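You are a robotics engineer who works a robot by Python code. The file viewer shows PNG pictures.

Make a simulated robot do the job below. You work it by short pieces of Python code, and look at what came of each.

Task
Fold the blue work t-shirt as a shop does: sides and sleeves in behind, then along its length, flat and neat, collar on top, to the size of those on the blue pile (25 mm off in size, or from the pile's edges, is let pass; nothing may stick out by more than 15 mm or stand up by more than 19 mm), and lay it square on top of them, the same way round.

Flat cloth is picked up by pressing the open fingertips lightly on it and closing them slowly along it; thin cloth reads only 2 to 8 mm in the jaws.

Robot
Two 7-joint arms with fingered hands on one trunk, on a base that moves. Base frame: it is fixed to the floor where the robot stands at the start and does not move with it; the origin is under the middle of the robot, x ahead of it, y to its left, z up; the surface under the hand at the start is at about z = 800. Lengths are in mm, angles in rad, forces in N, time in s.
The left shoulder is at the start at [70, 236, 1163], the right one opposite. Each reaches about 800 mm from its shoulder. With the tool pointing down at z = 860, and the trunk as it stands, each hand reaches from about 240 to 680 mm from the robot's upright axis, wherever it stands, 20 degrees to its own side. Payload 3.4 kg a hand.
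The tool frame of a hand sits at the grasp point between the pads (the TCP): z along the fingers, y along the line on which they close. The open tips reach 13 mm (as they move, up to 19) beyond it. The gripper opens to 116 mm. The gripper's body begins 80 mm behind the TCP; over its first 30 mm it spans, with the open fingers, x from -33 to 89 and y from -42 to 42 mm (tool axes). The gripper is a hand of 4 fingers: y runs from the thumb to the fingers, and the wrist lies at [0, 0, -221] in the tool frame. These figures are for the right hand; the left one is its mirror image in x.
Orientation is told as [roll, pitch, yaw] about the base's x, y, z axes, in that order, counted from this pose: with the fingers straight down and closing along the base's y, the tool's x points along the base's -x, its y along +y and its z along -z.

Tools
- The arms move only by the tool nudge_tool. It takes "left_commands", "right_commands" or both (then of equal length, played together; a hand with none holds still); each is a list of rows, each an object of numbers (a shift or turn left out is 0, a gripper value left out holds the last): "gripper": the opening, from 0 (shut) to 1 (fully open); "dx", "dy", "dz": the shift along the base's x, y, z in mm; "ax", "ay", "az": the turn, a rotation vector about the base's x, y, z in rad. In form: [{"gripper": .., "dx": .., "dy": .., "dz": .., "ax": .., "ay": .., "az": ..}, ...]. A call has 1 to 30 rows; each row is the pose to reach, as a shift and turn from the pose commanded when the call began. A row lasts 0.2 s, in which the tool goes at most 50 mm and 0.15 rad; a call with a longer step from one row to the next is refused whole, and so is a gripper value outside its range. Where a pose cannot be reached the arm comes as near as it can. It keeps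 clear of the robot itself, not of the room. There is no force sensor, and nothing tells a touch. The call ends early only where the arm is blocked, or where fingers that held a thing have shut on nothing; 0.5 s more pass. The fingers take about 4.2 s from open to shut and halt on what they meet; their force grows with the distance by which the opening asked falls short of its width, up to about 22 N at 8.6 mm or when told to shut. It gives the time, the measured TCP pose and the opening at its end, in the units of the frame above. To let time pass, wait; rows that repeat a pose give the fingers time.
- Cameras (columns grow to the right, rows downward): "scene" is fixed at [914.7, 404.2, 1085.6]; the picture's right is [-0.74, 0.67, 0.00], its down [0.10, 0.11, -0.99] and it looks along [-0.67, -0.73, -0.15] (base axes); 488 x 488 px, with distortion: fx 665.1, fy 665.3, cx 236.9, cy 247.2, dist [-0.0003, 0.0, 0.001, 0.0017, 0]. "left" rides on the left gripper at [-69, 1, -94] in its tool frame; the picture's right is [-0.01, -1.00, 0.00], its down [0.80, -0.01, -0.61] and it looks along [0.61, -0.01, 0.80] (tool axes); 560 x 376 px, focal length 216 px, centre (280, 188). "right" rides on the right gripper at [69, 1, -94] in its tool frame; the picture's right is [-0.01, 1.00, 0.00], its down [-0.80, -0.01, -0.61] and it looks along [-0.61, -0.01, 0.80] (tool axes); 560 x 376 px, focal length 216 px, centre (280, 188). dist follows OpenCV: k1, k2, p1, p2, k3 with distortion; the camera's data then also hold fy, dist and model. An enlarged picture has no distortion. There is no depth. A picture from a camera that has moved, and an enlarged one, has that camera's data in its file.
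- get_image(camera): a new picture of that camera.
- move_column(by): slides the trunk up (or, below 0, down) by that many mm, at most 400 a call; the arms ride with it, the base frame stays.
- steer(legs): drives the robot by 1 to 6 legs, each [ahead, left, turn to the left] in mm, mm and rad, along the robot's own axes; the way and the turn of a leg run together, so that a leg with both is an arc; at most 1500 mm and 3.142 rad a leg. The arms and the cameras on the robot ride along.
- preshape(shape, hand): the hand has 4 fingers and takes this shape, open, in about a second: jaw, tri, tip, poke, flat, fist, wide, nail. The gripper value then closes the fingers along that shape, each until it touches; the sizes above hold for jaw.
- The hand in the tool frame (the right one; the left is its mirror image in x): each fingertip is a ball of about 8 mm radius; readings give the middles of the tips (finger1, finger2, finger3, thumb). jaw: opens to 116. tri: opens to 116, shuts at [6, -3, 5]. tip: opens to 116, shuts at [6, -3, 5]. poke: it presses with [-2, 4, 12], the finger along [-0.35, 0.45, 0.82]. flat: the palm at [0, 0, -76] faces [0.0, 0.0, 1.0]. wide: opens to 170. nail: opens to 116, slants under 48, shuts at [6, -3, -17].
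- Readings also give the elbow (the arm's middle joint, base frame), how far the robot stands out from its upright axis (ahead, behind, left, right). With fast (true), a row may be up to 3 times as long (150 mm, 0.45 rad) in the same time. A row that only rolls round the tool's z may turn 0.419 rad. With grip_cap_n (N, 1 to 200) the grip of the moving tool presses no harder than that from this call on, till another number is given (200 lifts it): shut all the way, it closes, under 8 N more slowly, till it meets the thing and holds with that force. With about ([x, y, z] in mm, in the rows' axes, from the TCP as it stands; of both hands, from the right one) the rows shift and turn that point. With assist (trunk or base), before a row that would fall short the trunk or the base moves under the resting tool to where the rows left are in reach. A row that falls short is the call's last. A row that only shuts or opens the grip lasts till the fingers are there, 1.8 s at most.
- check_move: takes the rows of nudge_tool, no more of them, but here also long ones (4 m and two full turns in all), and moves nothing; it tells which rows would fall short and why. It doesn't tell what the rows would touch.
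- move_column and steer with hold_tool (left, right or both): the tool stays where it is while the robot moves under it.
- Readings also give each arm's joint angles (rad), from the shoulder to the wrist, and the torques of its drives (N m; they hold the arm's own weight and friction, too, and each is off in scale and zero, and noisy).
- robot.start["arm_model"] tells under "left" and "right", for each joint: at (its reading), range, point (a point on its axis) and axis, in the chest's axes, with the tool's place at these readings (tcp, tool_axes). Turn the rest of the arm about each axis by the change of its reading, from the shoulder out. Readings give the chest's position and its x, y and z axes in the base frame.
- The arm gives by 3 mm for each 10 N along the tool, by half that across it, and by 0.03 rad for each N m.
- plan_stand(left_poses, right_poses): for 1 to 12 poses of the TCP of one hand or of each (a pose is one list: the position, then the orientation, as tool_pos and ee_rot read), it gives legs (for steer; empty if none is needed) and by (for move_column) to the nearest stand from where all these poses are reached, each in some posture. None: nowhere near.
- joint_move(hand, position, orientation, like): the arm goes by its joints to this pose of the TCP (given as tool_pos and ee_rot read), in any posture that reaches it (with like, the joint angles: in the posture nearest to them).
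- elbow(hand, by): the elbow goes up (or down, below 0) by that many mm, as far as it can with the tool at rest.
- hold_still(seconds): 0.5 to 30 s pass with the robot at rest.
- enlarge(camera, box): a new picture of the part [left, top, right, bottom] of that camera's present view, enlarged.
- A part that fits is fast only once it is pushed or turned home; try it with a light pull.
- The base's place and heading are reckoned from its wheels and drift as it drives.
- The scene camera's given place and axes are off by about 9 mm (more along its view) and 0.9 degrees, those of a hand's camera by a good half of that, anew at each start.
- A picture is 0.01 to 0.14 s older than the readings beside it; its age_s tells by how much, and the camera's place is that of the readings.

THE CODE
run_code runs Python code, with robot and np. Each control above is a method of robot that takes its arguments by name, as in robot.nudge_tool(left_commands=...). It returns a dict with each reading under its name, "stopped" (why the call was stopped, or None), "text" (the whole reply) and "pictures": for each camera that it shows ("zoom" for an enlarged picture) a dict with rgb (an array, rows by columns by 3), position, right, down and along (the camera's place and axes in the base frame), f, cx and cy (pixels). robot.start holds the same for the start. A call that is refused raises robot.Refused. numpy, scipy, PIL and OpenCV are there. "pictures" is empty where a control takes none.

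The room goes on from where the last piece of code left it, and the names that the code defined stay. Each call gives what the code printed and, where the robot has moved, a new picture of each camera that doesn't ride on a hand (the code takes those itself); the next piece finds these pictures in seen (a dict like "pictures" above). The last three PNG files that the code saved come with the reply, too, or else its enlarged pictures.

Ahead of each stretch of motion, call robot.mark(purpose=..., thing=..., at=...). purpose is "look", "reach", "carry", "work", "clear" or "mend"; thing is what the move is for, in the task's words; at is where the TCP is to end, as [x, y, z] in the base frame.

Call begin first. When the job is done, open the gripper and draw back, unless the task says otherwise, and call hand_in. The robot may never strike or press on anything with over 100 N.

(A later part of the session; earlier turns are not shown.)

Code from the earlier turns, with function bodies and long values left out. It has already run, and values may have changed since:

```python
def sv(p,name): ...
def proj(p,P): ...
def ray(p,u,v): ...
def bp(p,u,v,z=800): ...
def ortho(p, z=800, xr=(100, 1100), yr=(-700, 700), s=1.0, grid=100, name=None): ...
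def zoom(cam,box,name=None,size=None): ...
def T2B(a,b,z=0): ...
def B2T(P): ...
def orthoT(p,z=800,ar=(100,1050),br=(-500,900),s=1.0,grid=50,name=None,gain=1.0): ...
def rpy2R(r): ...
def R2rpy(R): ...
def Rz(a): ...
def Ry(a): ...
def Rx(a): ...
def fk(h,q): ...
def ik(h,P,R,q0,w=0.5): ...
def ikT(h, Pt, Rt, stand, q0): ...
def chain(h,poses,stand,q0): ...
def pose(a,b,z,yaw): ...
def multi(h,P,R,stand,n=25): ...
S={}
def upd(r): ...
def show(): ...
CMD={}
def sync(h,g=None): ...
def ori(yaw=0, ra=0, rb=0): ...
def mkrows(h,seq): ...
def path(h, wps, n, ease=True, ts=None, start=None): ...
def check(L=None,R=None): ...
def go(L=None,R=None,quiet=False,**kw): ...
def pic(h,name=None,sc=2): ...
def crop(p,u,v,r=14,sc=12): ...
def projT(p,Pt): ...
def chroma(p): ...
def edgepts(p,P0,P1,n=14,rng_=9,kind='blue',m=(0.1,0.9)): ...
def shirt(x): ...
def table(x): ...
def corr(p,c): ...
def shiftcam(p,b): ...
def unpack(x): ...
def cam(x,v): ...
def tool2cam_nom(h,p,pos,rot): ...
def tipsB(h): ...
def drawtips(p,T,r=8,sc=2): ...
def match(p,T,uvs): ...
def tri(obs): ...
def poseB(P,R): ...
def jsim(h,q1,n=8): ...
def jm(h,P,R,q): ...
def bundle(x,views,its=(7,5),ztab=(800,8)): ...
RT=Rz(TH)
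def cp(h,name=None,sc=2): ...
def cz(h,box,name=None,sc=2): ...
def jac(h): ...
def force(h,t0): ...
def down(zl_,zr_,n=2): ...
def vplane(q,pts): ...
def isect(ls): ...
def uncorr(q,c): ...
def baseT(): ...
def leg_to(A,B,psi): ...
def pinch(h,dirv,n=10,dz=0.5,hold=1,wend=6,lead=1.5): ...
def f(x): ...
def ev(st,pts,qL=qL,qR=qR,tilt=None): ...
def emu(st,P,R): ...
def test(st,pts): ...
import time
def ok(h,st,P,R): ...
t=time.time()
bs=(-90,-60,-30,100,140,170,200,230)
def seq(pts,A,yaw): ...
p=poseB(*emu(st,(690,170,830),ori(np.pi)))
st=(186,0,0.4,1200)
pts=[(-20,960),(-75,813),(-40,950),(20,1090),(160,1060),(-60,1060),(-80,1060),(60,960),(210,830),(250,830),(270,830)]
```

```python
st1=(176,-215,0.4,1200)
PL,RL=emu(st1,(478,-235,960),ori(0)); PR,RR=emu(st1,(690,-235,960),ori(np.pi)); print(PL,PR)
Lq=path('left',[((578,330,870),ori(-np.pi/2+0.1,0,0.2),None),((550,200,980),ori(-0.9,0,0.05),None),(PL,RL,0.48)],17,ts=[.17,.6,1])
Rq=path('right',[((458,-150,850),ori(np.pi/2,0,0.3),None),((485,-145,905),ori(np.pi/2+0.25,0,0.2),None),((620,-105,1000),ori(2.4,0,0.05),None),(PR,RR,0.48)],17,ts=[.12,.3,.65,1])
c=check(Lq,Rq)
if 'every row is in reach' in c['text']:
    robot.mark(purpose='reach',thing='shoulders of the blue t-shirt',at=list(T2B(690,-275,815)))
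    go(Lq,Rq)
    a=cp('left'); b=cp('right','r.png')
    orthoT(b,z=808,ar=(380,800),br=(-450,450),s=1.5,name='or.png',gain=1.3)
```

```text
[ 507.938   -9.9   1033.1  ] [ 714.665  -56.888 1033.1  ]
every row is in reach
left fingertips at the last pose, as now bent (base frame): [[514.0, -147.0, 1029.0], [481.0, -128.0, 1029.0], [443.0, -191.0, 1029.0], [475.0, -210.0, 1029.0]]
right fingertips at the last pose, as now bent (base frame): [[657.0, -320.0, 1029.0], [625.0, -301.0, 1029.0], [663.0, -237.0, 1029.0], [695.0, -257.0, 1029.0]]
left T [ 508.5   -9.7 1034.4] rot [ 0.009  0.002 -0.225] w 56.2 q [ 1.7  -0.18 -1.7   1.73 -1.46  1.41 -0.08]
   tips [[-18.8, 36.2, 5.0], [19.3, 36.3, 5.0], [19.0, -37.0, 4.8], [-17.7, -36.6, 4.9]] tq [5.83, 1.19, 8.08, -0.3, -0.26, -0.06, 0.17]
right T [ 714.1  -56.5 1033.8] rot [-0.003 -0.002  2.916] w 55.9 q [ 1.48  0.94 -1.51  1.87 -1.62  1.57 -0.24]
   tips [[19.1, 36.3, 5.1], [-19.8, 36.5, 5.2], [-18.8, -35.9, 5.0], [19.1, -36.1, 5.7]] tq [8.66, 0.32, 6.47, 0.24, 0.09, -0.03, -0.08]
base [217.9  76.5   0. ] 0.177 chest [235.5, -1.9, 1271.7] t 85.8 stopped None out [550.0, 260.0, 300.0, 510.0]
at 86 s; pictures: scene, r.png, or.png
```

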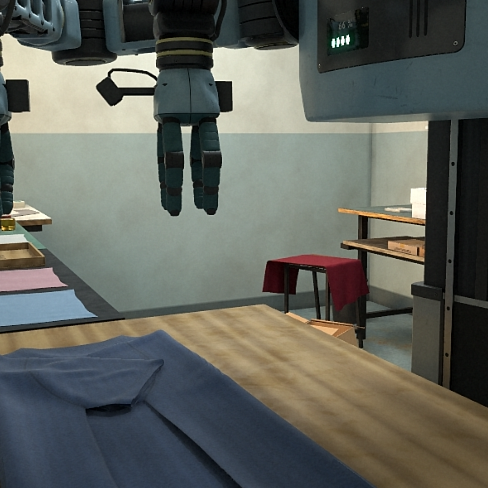

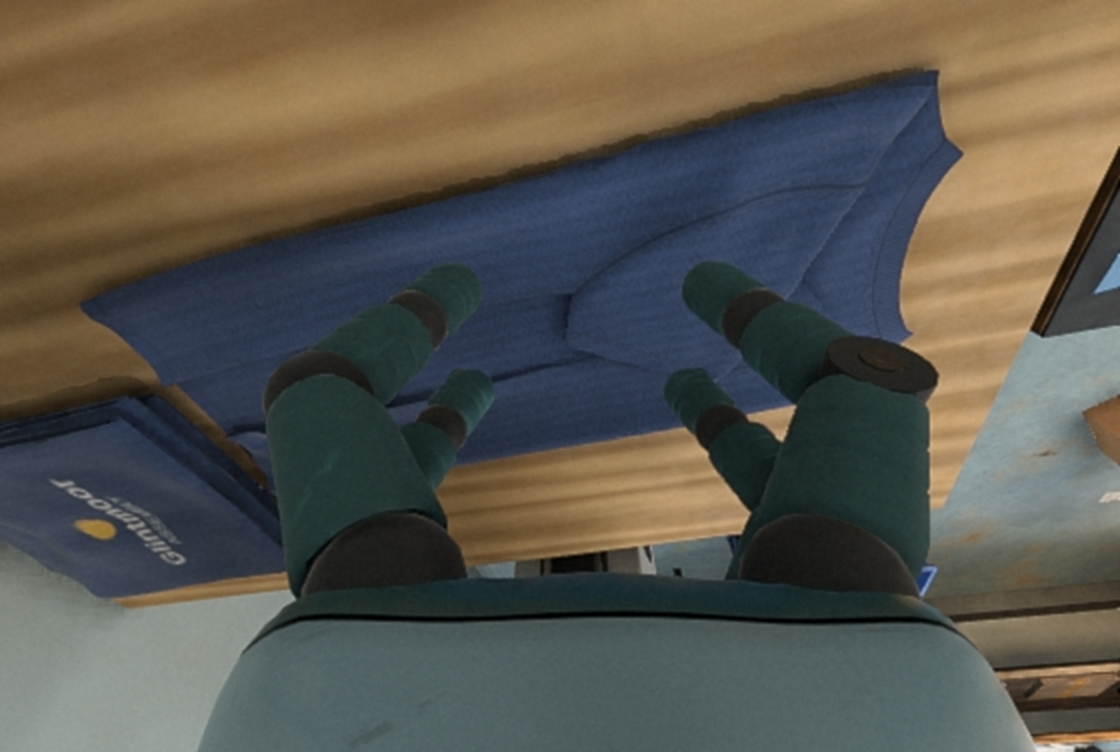

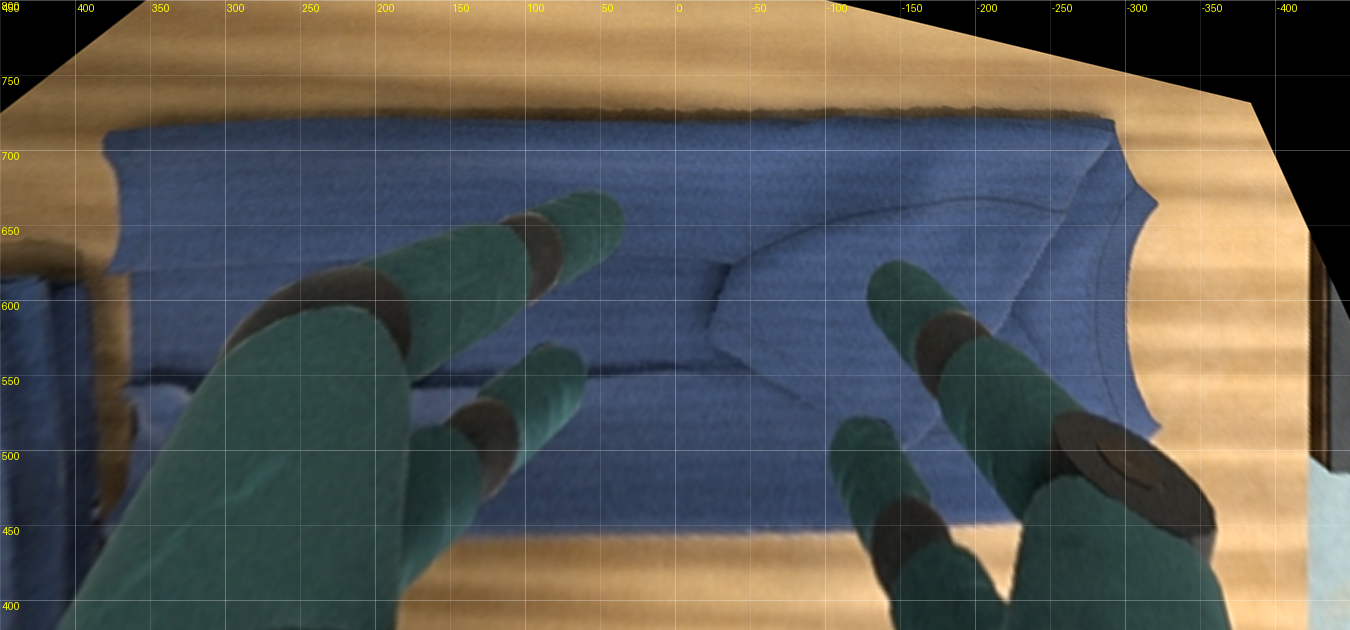

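```python
lg=leg_to(*st1[:3]); print(lg)
r=upd(robot.steer(legs=[lg]))
if not r['stopped']: upd(robot.move_column(by=-72))
show(); sync('left'); sync('right')
a=cp('left'); b=cp('right','r.png')
orthoT(b,z=806,ar=(380,780),br=(-450,0),s=2.2,name='or.png',gain=1.3)
orthoT(a,z=806,ar=(180,580),br=(-450,0),s=2.2,name='ol.png',gain=1.3)
```

```text
[-123.2877596812046, -268.16302818068755, 0.2235]
left T [ 483.6 -242.9  962.7] rot [0.009 0.002 0.014] w 56.2 q [ 1.72 -0.18 -1.69  1.73 -1.45  1.41 -0.08]
   tips [[-18.8, 36.2, 5.0], [19.3, 36.3, 5.0], [19.0, -37.0, 4.8], [-17.7, -36.6, 4.9]] tq [6.5, 2.16, 8.05, -0.25, -0.15, -0.08, 0.1]
right T [ 695.7 -240.5  962.4] rot [-0.003 -0.002  3.152] w 55.9 q [ 1.5   0.95 -1.52  1.87 -1.61  1.57 -0.24]
   tips [[19.1, 36.3, 5.1], [-19.8, 36.5, 5.2], [-18.8, -35.9, 5.0], [19.1, -36.1, 5.7]] tq [8.25, 0.04, 6.26, -0.06, -0.01, -0.14, -0.08]
base [ 181.  -227.8    0. ] 0.418 chest [106.5, -277.3, 1196.8] t 89.9 stopped None out [550.0, 260.0, 300.0, 510.0]
at 90 s; pictures: scene, r.png, or.png, ol.png
```

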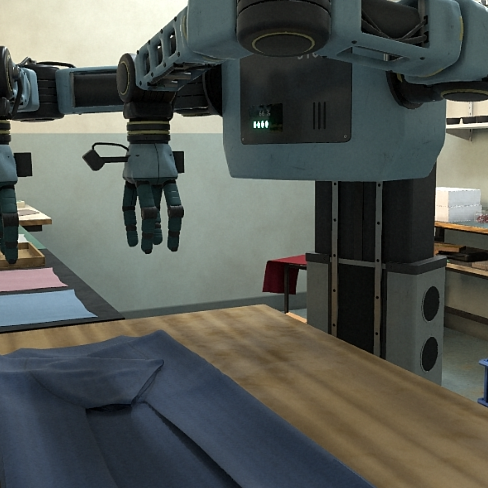

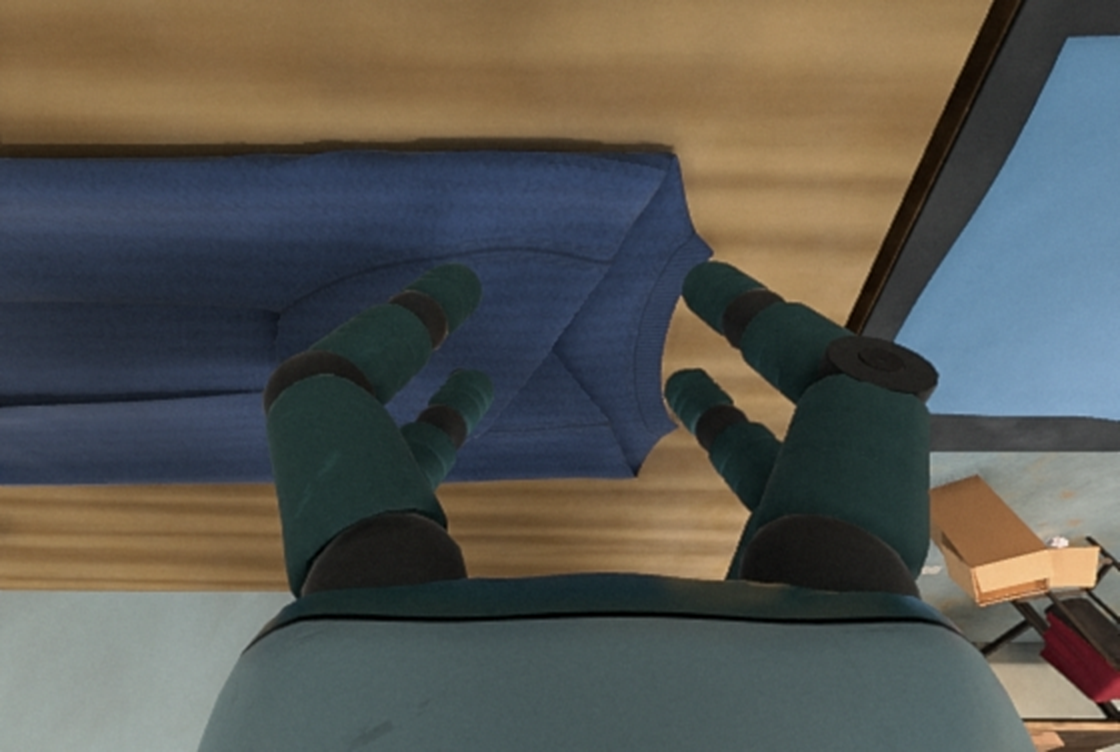

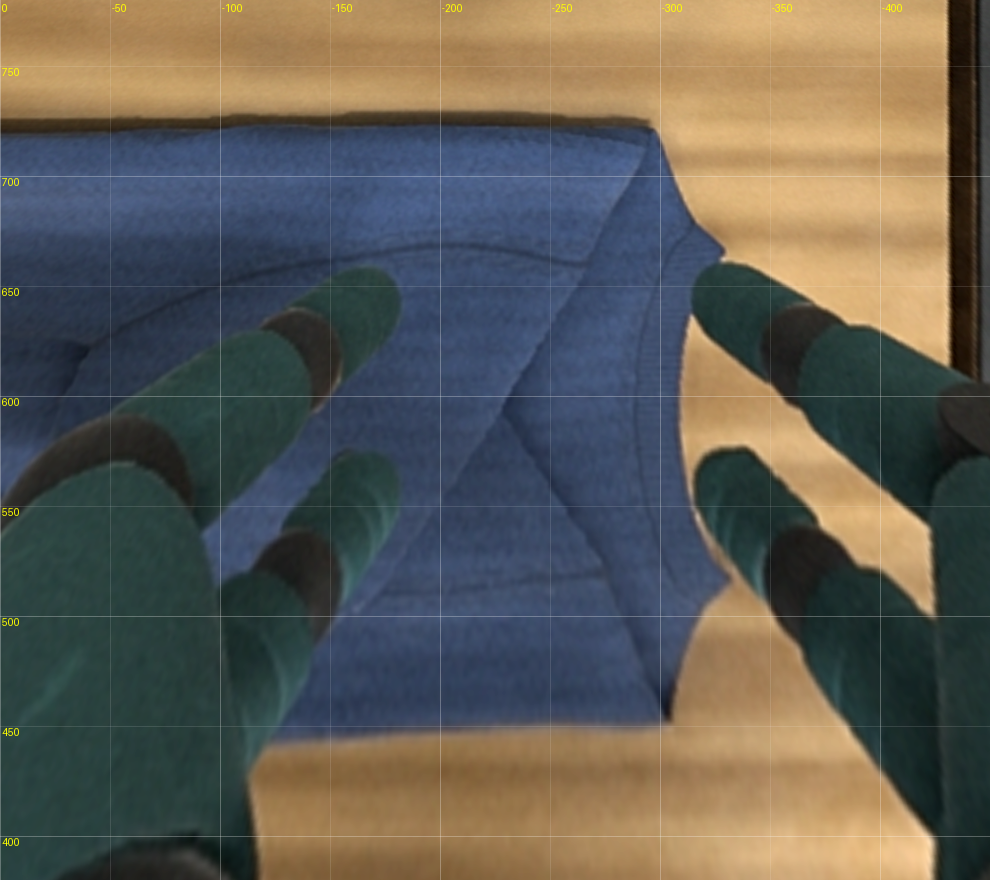

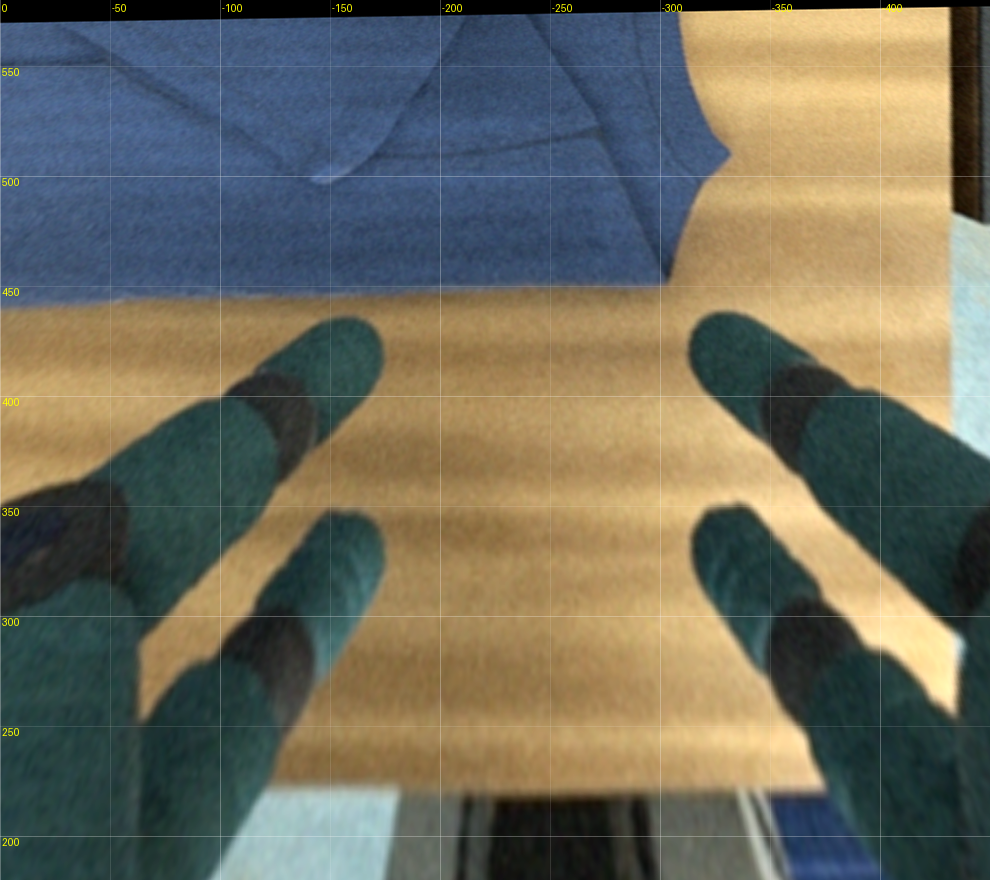

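```python
g=52/116
Lq=path('left',[((485,-268,860),ori(0,0.03),g),((485,-271,826),None,None)],9,ts=[.65,1])
Rq=path('right',[((687,-262,860),ori(np.pi,0.03),g),((687,-265,826),None,None)],9,ts=[.65,1])
c=check(Lq,Rq)
if 'every row is in reach' in c['text']:
    go(Lq,Rq)
    a=cp('left','l.png'); b=cp('right','r.png'); zs=cz('scene',[80,290,200,390],'z.png')
```

```text
every row is in reach
left fingertips at the last pose, as now bent (base frame): [[404.0, -382.0, 822.0], [368.0, -370.0, 821.0], [346.0, -438.0, 819.0], [381.0, -450.0, 819.0]]
right fingertips at the last pose, as now bent (base frame): [[575.0, -508.0, 819.0], [539.0, -496.0, 819.0], [562.0, -428.0, 821.0], [598.0, -440.0, 821.0]]
left T [ 485.3 -271.6  825.3] rot [0.03  0.002 0.005] w 53.2 q [ 1.36 -0.34 -1.92  1.48 -1.75  1.31 -0.11]
   tips [[-19.6, 34.9, 4.5], [18.6, 35.0, 5.8], [19.6, -35.9, 5.6], [-18.1, -34.9, 4.7]] tq [5.87, -1.46, 7.29, 0.9, -0.19, -0.09, 0.11]
right T [ 686.4 -264.8  824.8] rot [-0.03   0.002  3.14 ] w 51.7 q [ 1.24  0.98 -1.65  1.83 -1.84  1.25 -0.26]
   tips [[18.6, 34.1, 5.3], [-19.0, 33.5, 4.5], [-19.1, -33.7, 5.2], [18.9, -33.4, 4.9]] tq [7.8, 1.59, 5.95, 1.16, 0.0, -0.14, -0.06]
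base [ 181.  -227.8    0. ] 0.418 chest [106.5, -277.6, 1200.0] t 92.2 stopped None out [530.0, 260.0, 300.0, 520.0]
at 92 s; pictures: scene, l.png, r.png, z.png
```

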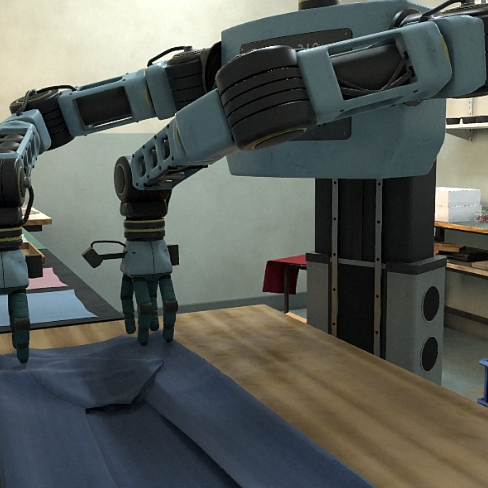

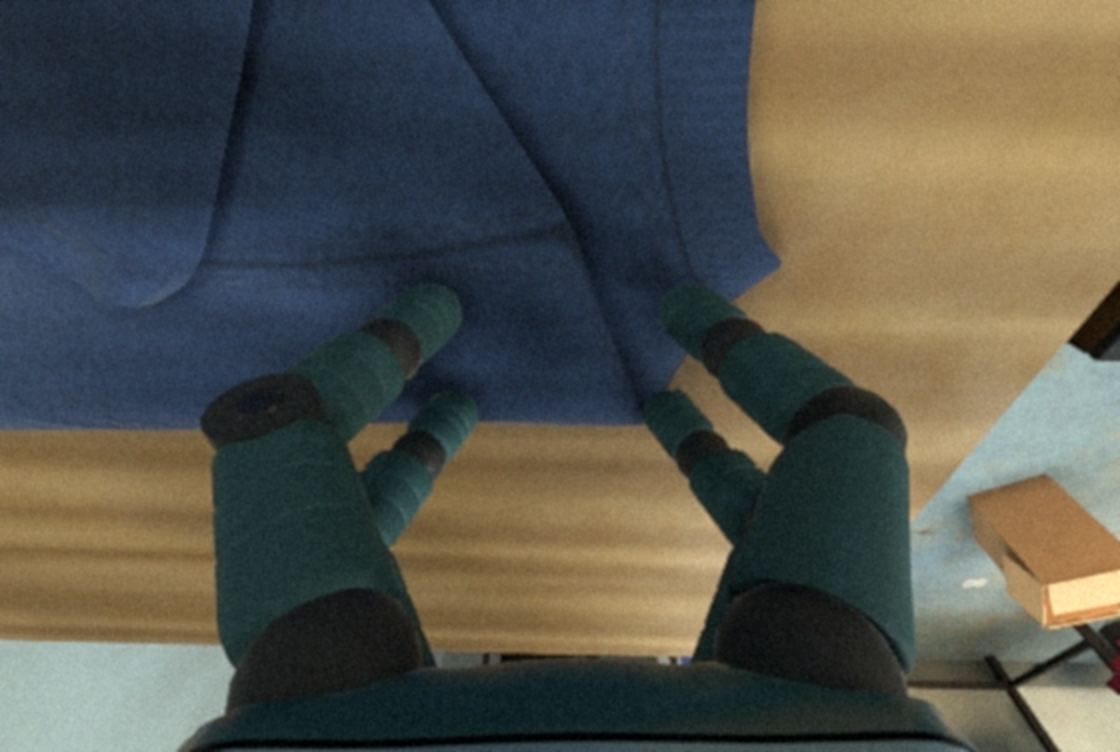

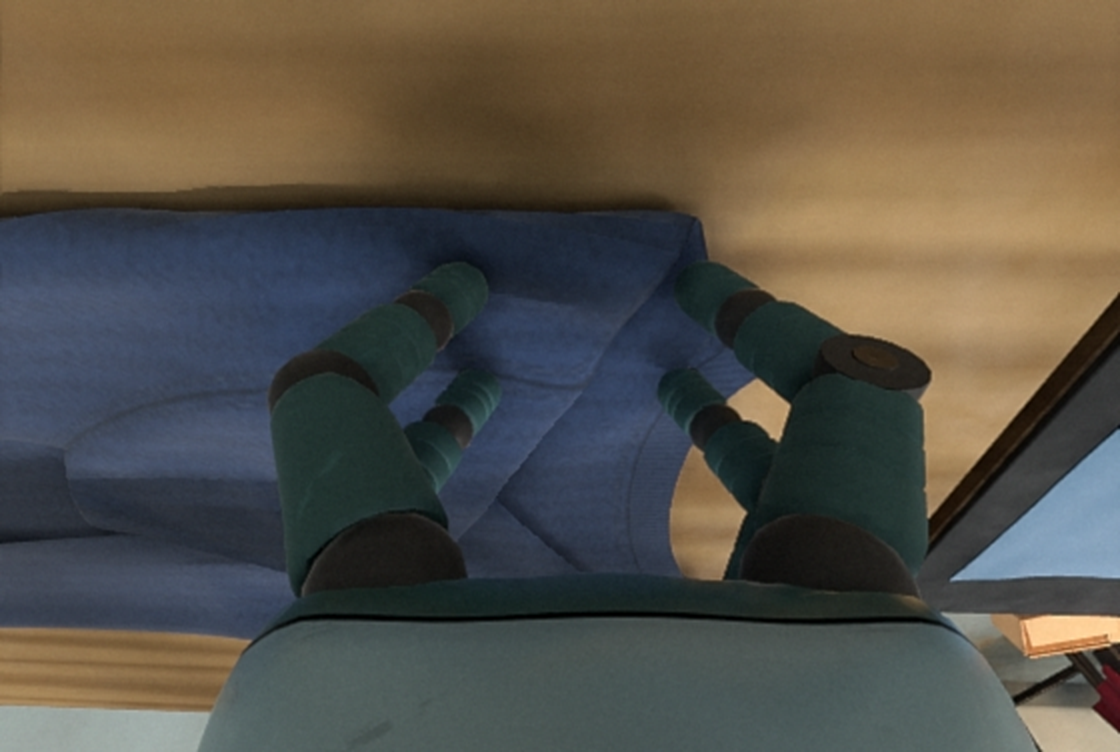

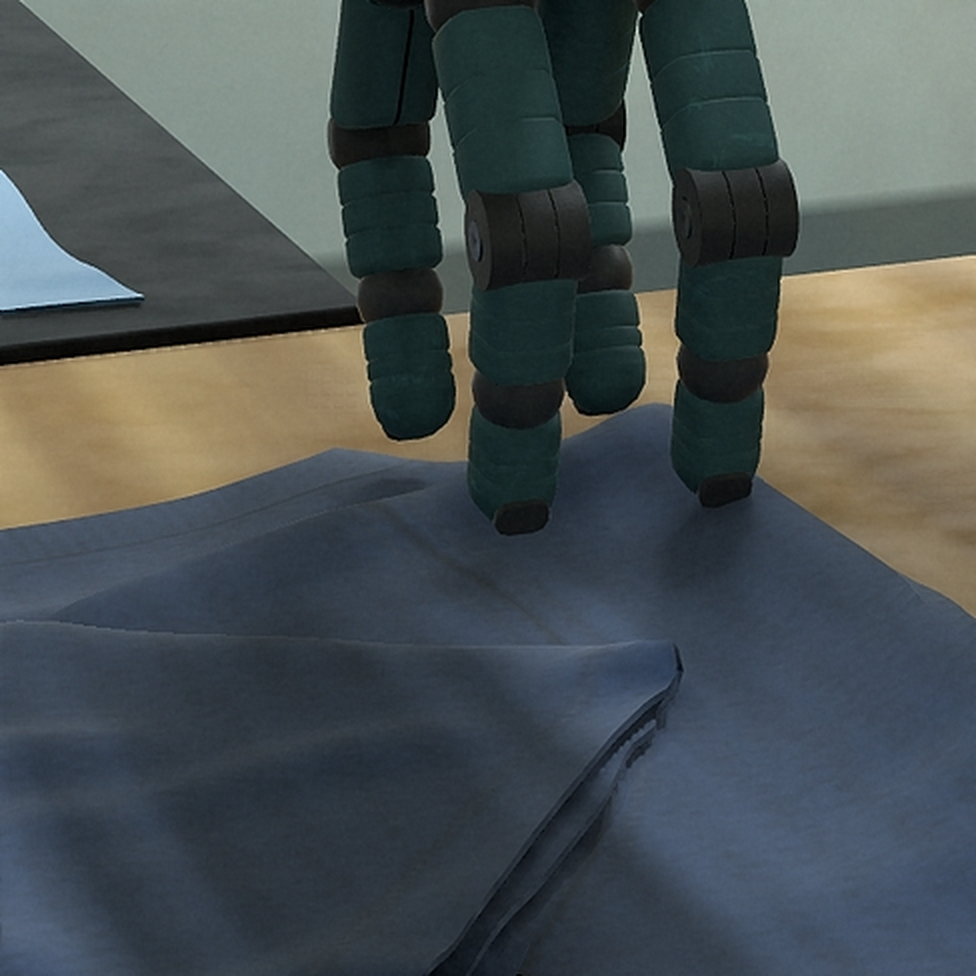

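```python
T0={h:np.array(S[h+'_joint torques']) for h in CMD}
go(path('left',[((485,-271,813),None,None)],3,ease=False),path('right',[((687,-265,813),None,None)],3,ease=False),quiet=True)
zz={}
for h in CMD:
    zz[h]=S[h+'_tool_pos'][2]; print(h,np.round(RT.T@S[h+'_tool_pos'],1),np.round(force(h,T0[h]),1),S[h+'_fingertips'])
if min(zz.values())>813.6:
    robot.mark(purpose='work',thing='pinch the shoulders of the blue t-shirt',at=list(T2B(687,-243,813)))
    go(pinch('left',(0,1,0),n=13,dz=0,wend=8),pinch('right',(0,1,0),n=13,dz=0,wend=8))
a=cz('left',[170,90,390,260],'l.png'); b=cz('right',[170,70,410,260],'r.png'); zs=cz('scene',[0,280,200,400],'z.png')
```

```text
left [ 484.9 -271.7  816. ] [-0.3  0.1  8.3] [[-19.6, 34.9, 4.5], [19.0, 35.3, 4.4], [19.6, -35.9, 5.6], [-18.5, -33.9, 5.5]]
right [ 686.8 -264.5  815.8] [ 1.2 -0.7  5.7] [[18.6, 34.1, 5.3], [-18.9, 33.7, 4.4], [-19.1, -33.7, 5.2], [18.9, -33.4, 4.9]]
left T [ 484.8 -250.5  814.6] rot [0.028 0.002 0.005] w 16.0 q [ 1.36 -0.27 -1.95  1.53 -1.77  1.28 -0.12]
   tips [[-18.8, 6.4, 0.6], [19.5, 10.3, 2.2], [19.2, -9.7, 2.8], [-19.2, -10.5, 1.3]] tq [4.88, 0.22, 3.93, 0.29, 0.04, 0.46, 0.04]
right T [ 686.7 -243.7  814.4] rot [-0.03   0.004  3.14 ] w 14.8 q [ 1.23  0.9  -1.65  1.76 -1.86  1.25 -0.24]
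   tips [[18.6, 8.5, 1.3], [-19.1, 8.0, 1.6], [-18.9, -8.5, 1.8], [18.4, -9.5, 1.4]] tq [7.61, 0.61, 5.18, 0.78, -0.01, -0.37, -0.04]
base [ 181.  -227.8    0. ] 0.418 chest [105.2, -277.7, 1200.0] t 96.8 stopped None out [540.0, 260.0, 300.0, 500.0]
at 97 s; pictures: scene, l.png, r.png, z.png
```

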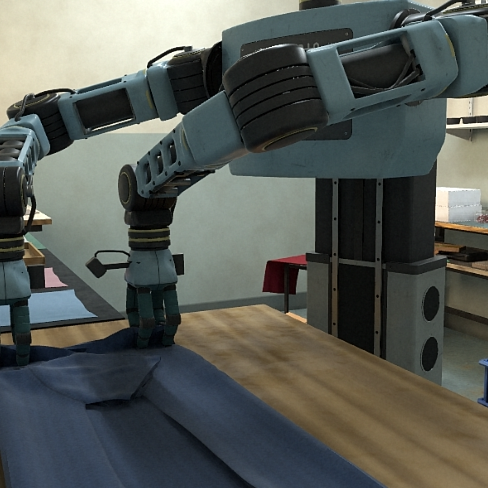

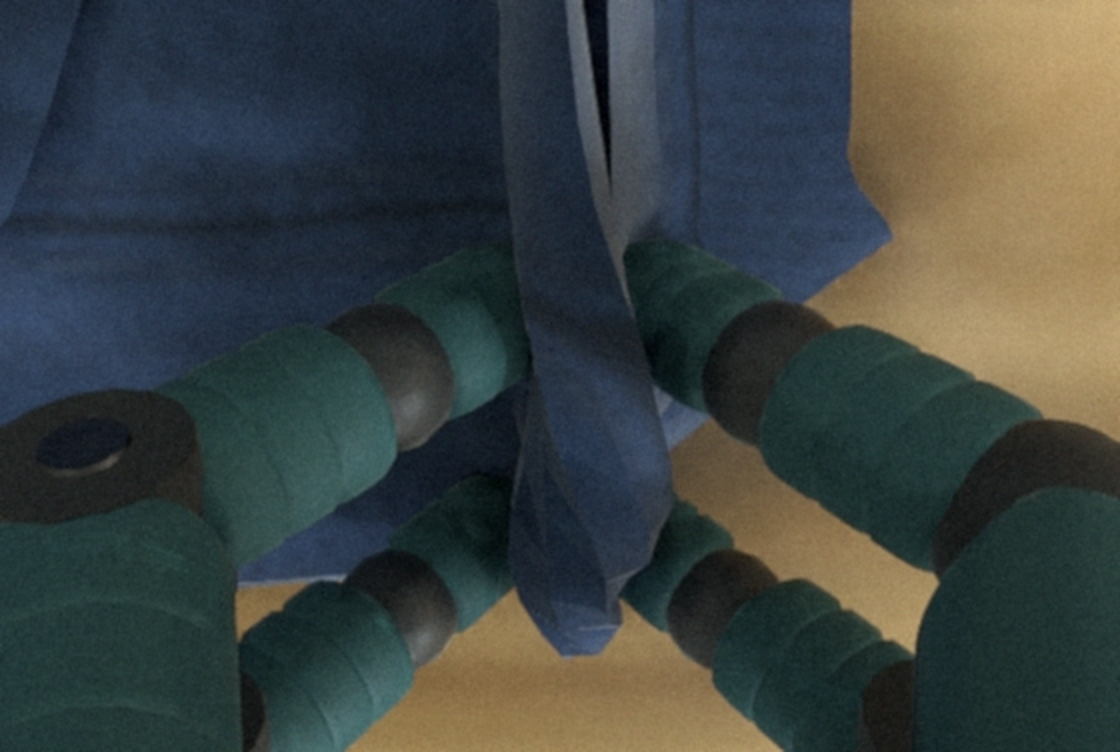

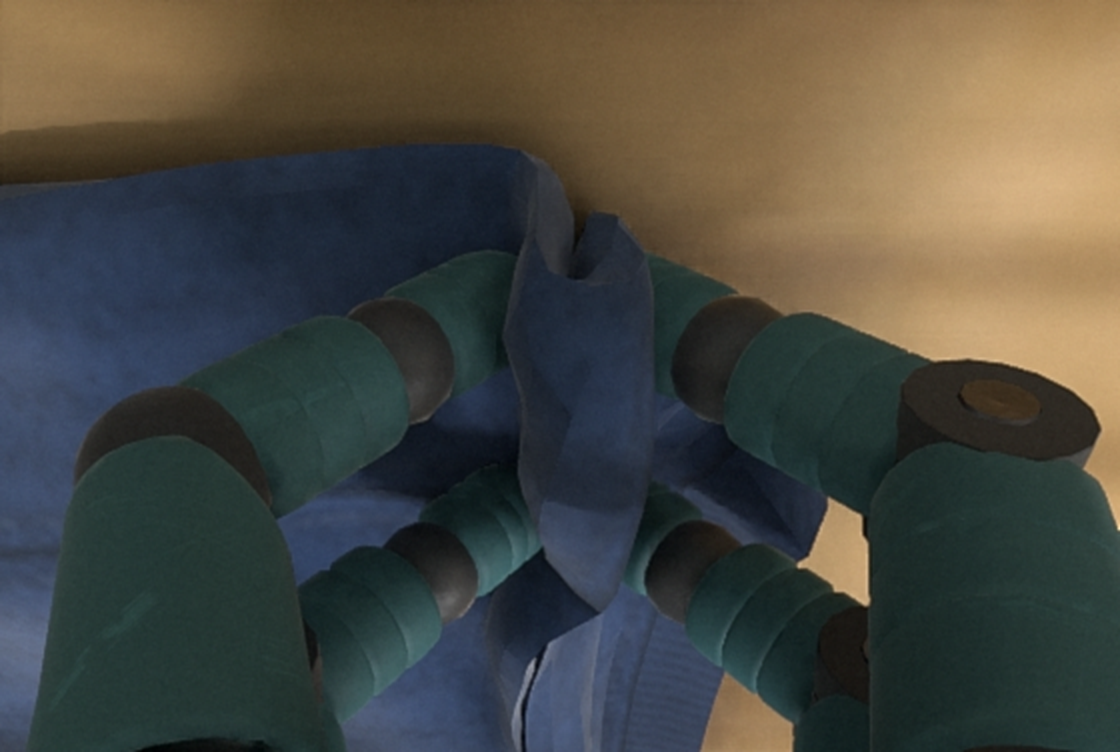

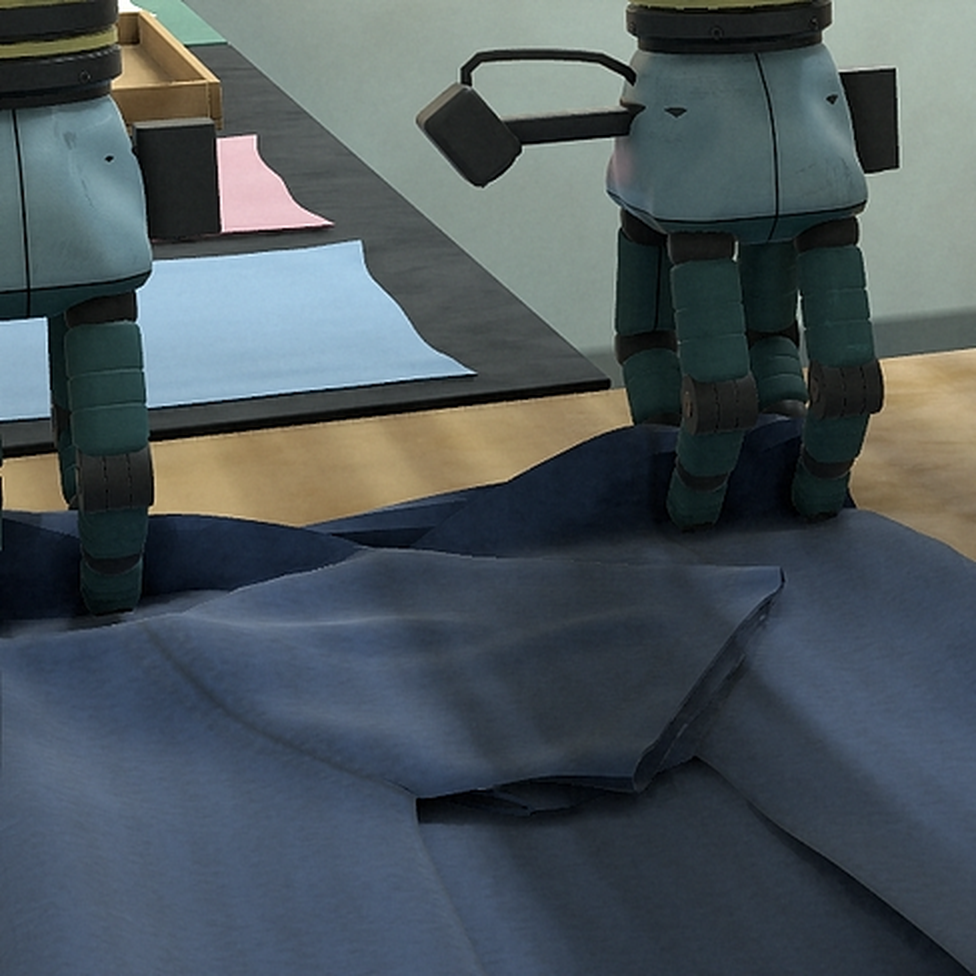

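```python
robot.mark(purpose='work',thing='fold the blue t-shirt along its length',at=list(T2B(687,-45,1060)))
Lq=path('left',[((485,-242,900),ori(0),0),((485,-198,1050),None,0)],13,ts=[.36,1])
Rq=path('right',[((687,-236,900),ori(np.pi),0),((687,-192,1050),None,0)],13,ts=[.36,1])
c=check(Lq,Rq)
if 'every row is in reach' in c['text']:
    go(Lq,Rq)
    a=cp('left','l.png'); b=cp('right','r.png')
    orthoT(b,z=806,ar=(380,800),br=(-300,450),s=1.5,name='or.png',gain=1.3)
```

```text
every row is in reach
left fingertips at the last pose, as now bent (base frame): [[418.0, -340.0, 1048.0], [383.0, -325.0, 1047.0], [377.0, -344.0, 1047.0], [413.0, -357.0, 1047.0]]
right fingertips at the last pose, as now bent (base frame): [[607.0, -412.0, 1048.0], [571.0, -400.0, 1047.0], [576.0, -385.0, 1047.0], [611.0, -395.0, 1047.0]]
left T [ 485.5 -197.5 1049.4] rot [ 0.    -0.002 -0.001] w 14.8 q [ 1.73 -0.   -1.46  1.83 -1.4   1.64 -0.14]
   tips [[-18.8, 6.4, 0.6], [19.5, 10.3, 2.2], [19.2, -9.7, 2.8], [-19.2, -10.5, 1.3]] tq [7.46, 0.61, 8.13, -0.72, 0.1, -0.03, 0.04]
right T [ 686.7 -191.6 1049.6] rot [ 0.    -0.007  3.14 ] w 14.8 q [ 1.62  0.76 -1.42  1.76 -1.49  1.75 -0.15]
   tips [[18.6, 8.5, 1.3], [-19.1, 8.0, 1.6], [-18.9, -8.5, 1.8], [18.4, -9.5, 1.4]] tq [9.98, -0.27, 6.52, -0.81, -0.09, 0.07, -0.1]
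base [ 181.  -227.8    0. ] 0.418 chest [106.9, -276.5, 1200.0] t 99.9 stopped None out [560.0, 260.0, 290.0, 470.0]
at 100 s; pictures: scene, l.png, r.png, or.png
```

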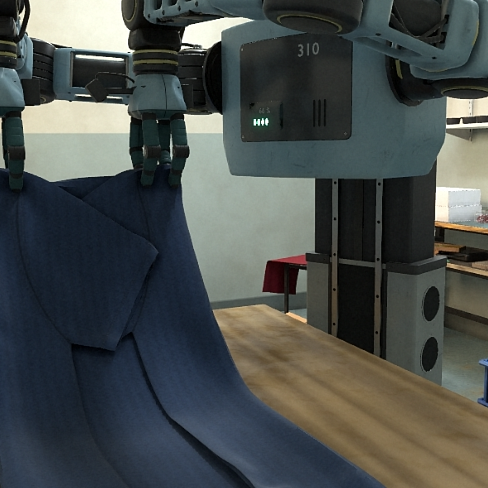

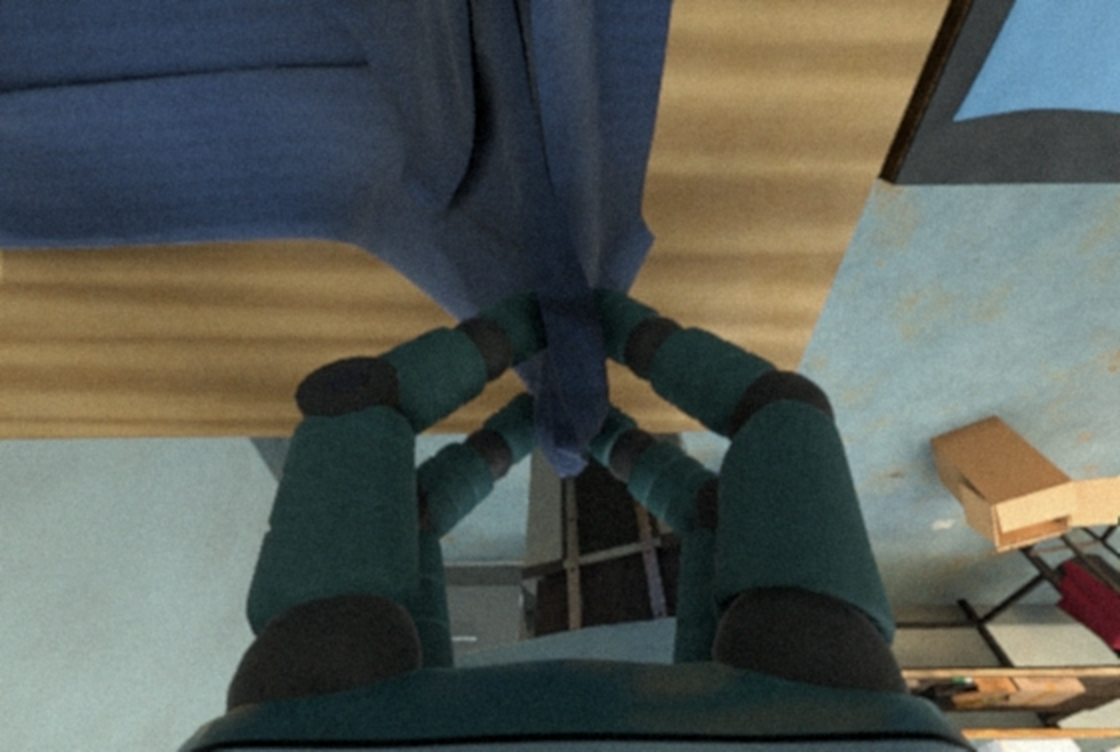

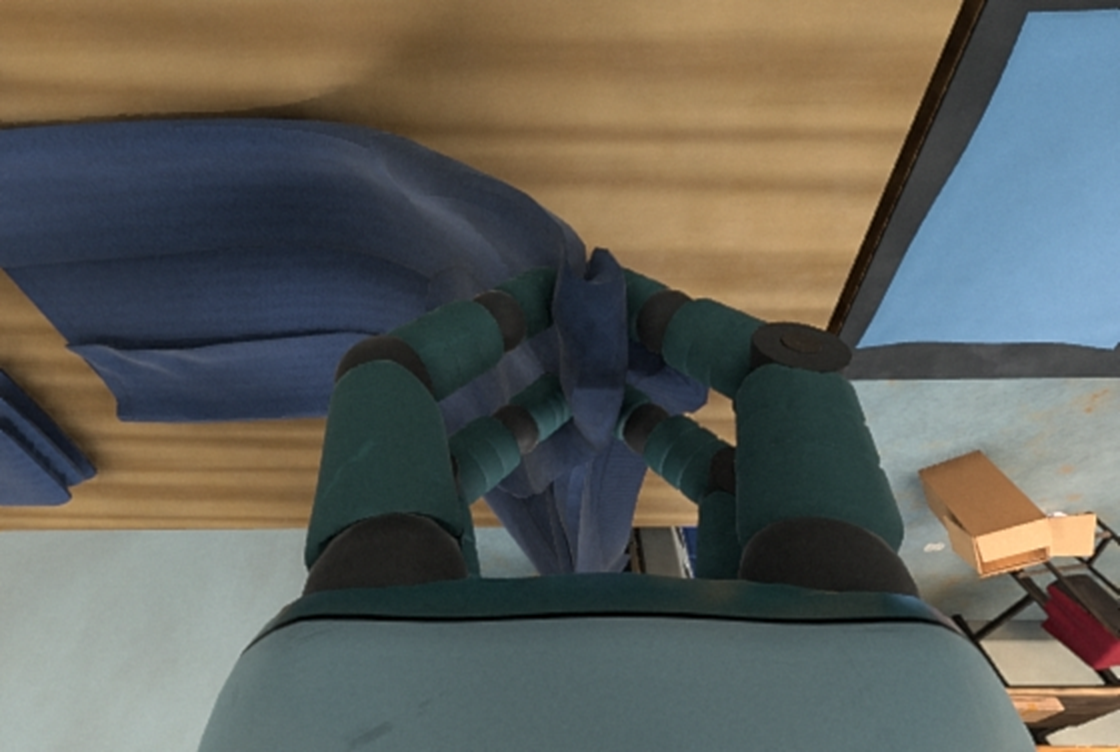

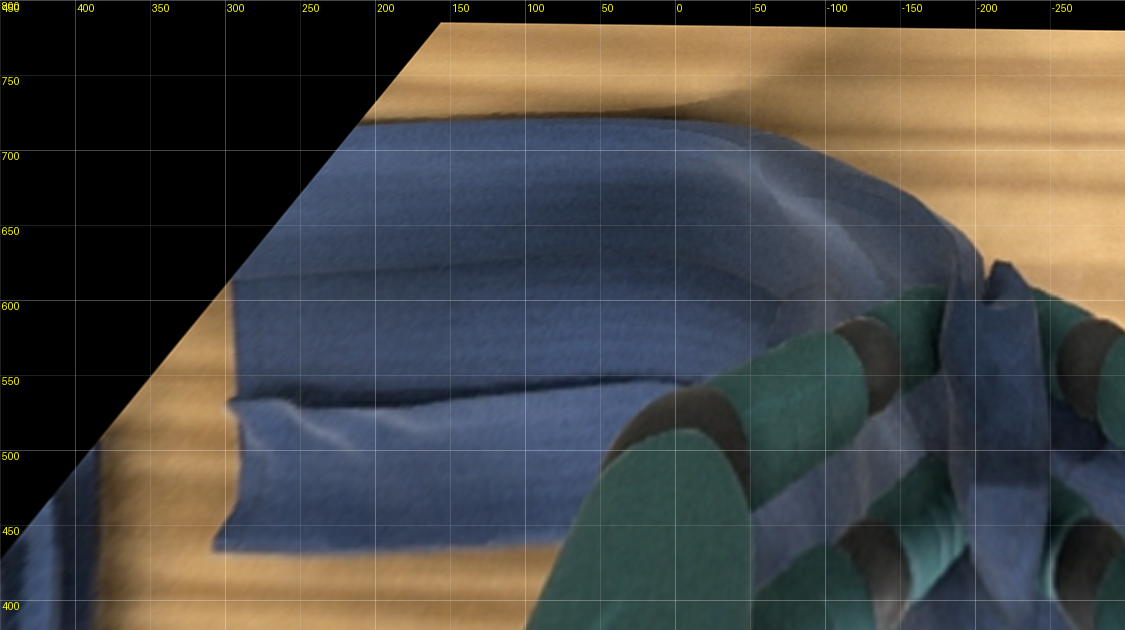

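```python
Lq=path('left',[((483,-100,1060),None,0),((481,-16,1048),None,0)],9,ts=[.55,1])
Rq=path('right',[((685,-94,1060),None,0),((683,-10,1048),None,0)],9,ts=[.55,1])
c=check(Lq,Rq)
if 'every row is in reach' in c['text']:
    r=go(Lq,Rq,quiet=True)
    if not r['stopped']:
        lg=leg_to(180,30,0.41); print(lg)
        upd(robot.steer(legs=[lg],hold_tool='both')); sync('left'); sync('right')
    show()
    a=cp('left','l.png'); b=cp('right','r.png')
    orthoT(b,z=804,ar=(330,800),br=(-150,600),s=1.5,name='or.png',gain=1.3)
```

```text
every row is in reach
left fingertips at the last pose, as now bent (base frame): [[472.0, -166.0, 1046.0], [437.0, -151.0, 1045.0], [430.0, -170.0, 1045.0], [466.0, -183.0, 1045.0]]
right fingertips at the last pose, as now bent (base frame): [[660.0, -238.0, 1046.0], [624.0, -226.0, 1045.0], [629.0, -211.0, 1045.0], [665.0, -221.0, 1045.0]]
[102.86486558471249, 236.3742051479713, -0.008500000000000008]
left T [ 485.3  -21.5 1047.7] rot [ 0.004  0.002 -0.005] w 14.8 q [ 1.73 -0.27 -1.45  1.62 -1.41  1.64 -0.08]
   tips [[-18.8, 6.4, 0.6], [19.5, 10.3, 2.2], [19.2, -9.7, 2.8], [-19.2, -10.5, 1.3]] tq [6.7, 1.31, 8.6, -0.12, 0.01, -0.04, 0.03]
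right T [ 686.6  -16.2 1047.3] rot [0.002 0.    3.138] w 14.8 q [ 1.59  1.02 -1.38  1.94 -1.49  1.77 -0.23]
   tips [[18.6, 8.5, 1.3], [-19.1, 8.0, 1.6], [-18.9, -8.5, 1.8], [18.4, -9.5, 1.4]] tq [8.43, 0.31, 6.57, -0.69, -0.05, 0.07, -0.1]
base [191.   26.6   0. ] 0.404 chest [189.7, -36.7, 1200.0] t 109.1 stopped None out [530.0, 260.0, 300.0, 520.0]
at 110 s; pictures: scene, l.png, r.png, or.png
```

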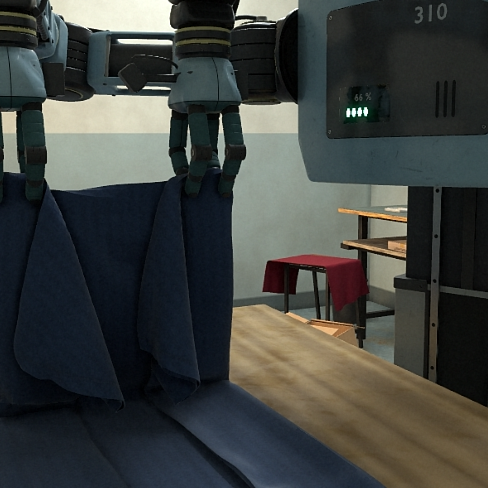

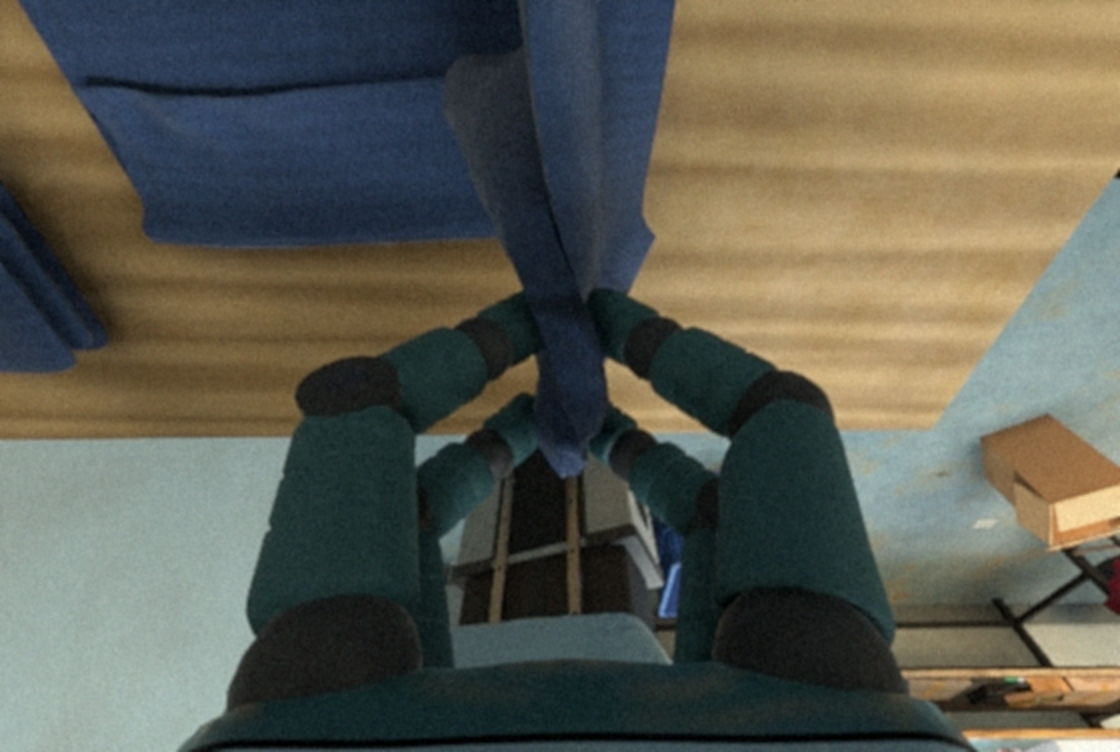

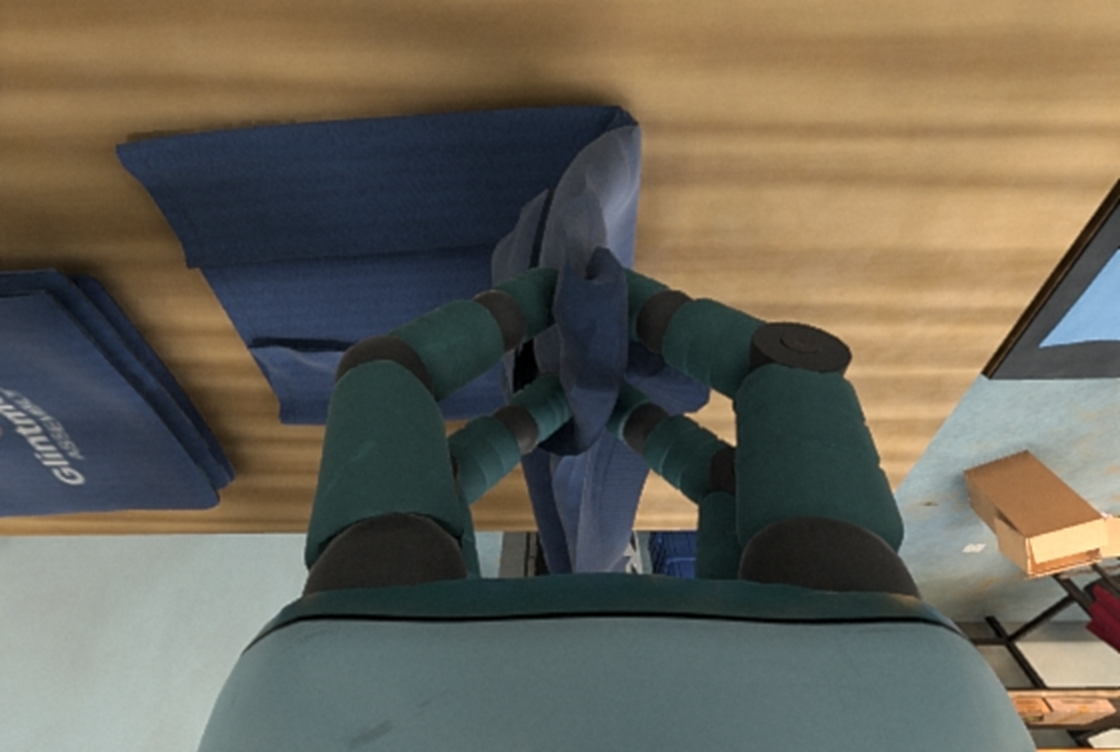

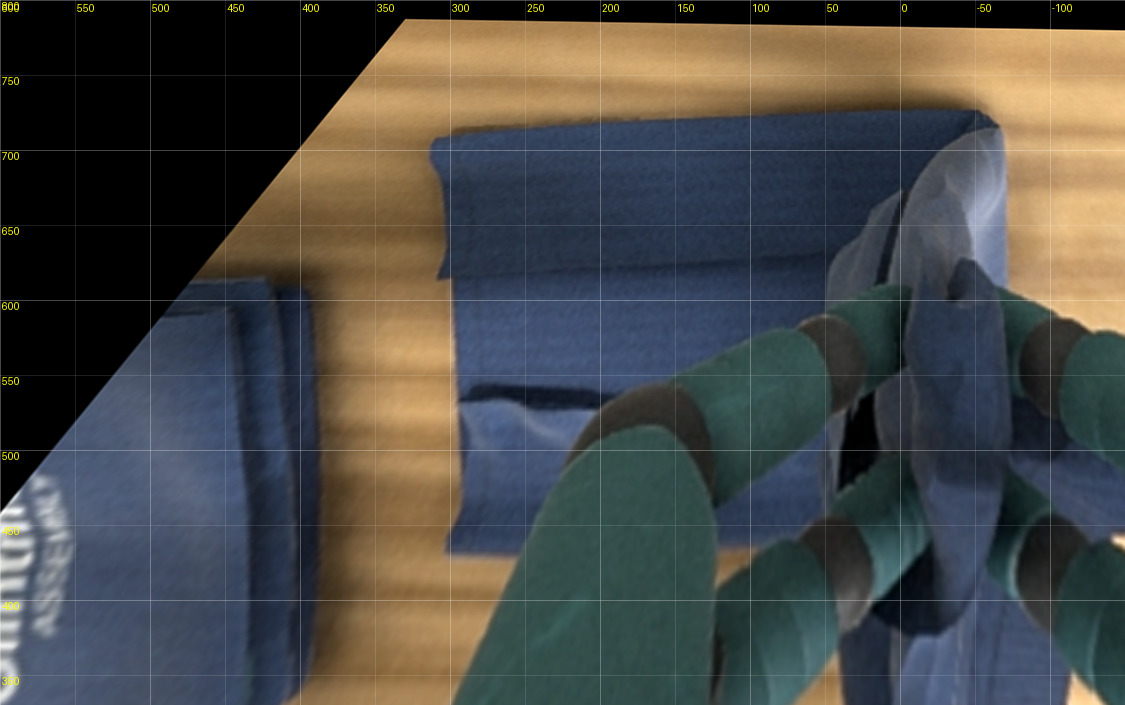

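```python
show()
zs=cz('scene',[0,160,280,440],'z.png')
z2=cz('left',[140,0,340,170],'l.png')
z3=cz('right',[200,40,360,290],'r.png')
```

```text
left T [ 485.3  -21.5 1047.7] rot [ 0.004  0.002 -0.005] w 14.8 q [ 1.73 -0.27 -1.45  1.62 -1.41  1.64 -0.08]
   tips [[-18.8, 6.4, 0.6], [19.5, 10.3, 2.2], [19.2, -9.7, 2.8], [-19.2, -10.5, 1.3]] tq [6.7, 1.31, 8.6, -0.12, 0.01, -0.04, 0.03]
right T [ 686.6  -16.2 1047.3] rot [0.002 0.    3.138] w 14.8 q [ 1.59  1.02 -1.38  1.94 -1.49  1.77 -0.23]
   tips [[18.6, 8.5, 1.3], [-19.1, 8.0, 1.6], [-18.9, -8.5, 1.8], [18.4, -9.5, 1.4]] tq [8.43, 0.31, 6.57, -0.69, -0.05, 0.07, -0.1]
base [191.   26.6   0. ] 0.404 chest [189.7, -36.7, 1200.0] t 109.1 stopped None out [530.0, 260.0, 300.0, 520.0]
at 110 s; pictures: z.png, l.png, r.png
```

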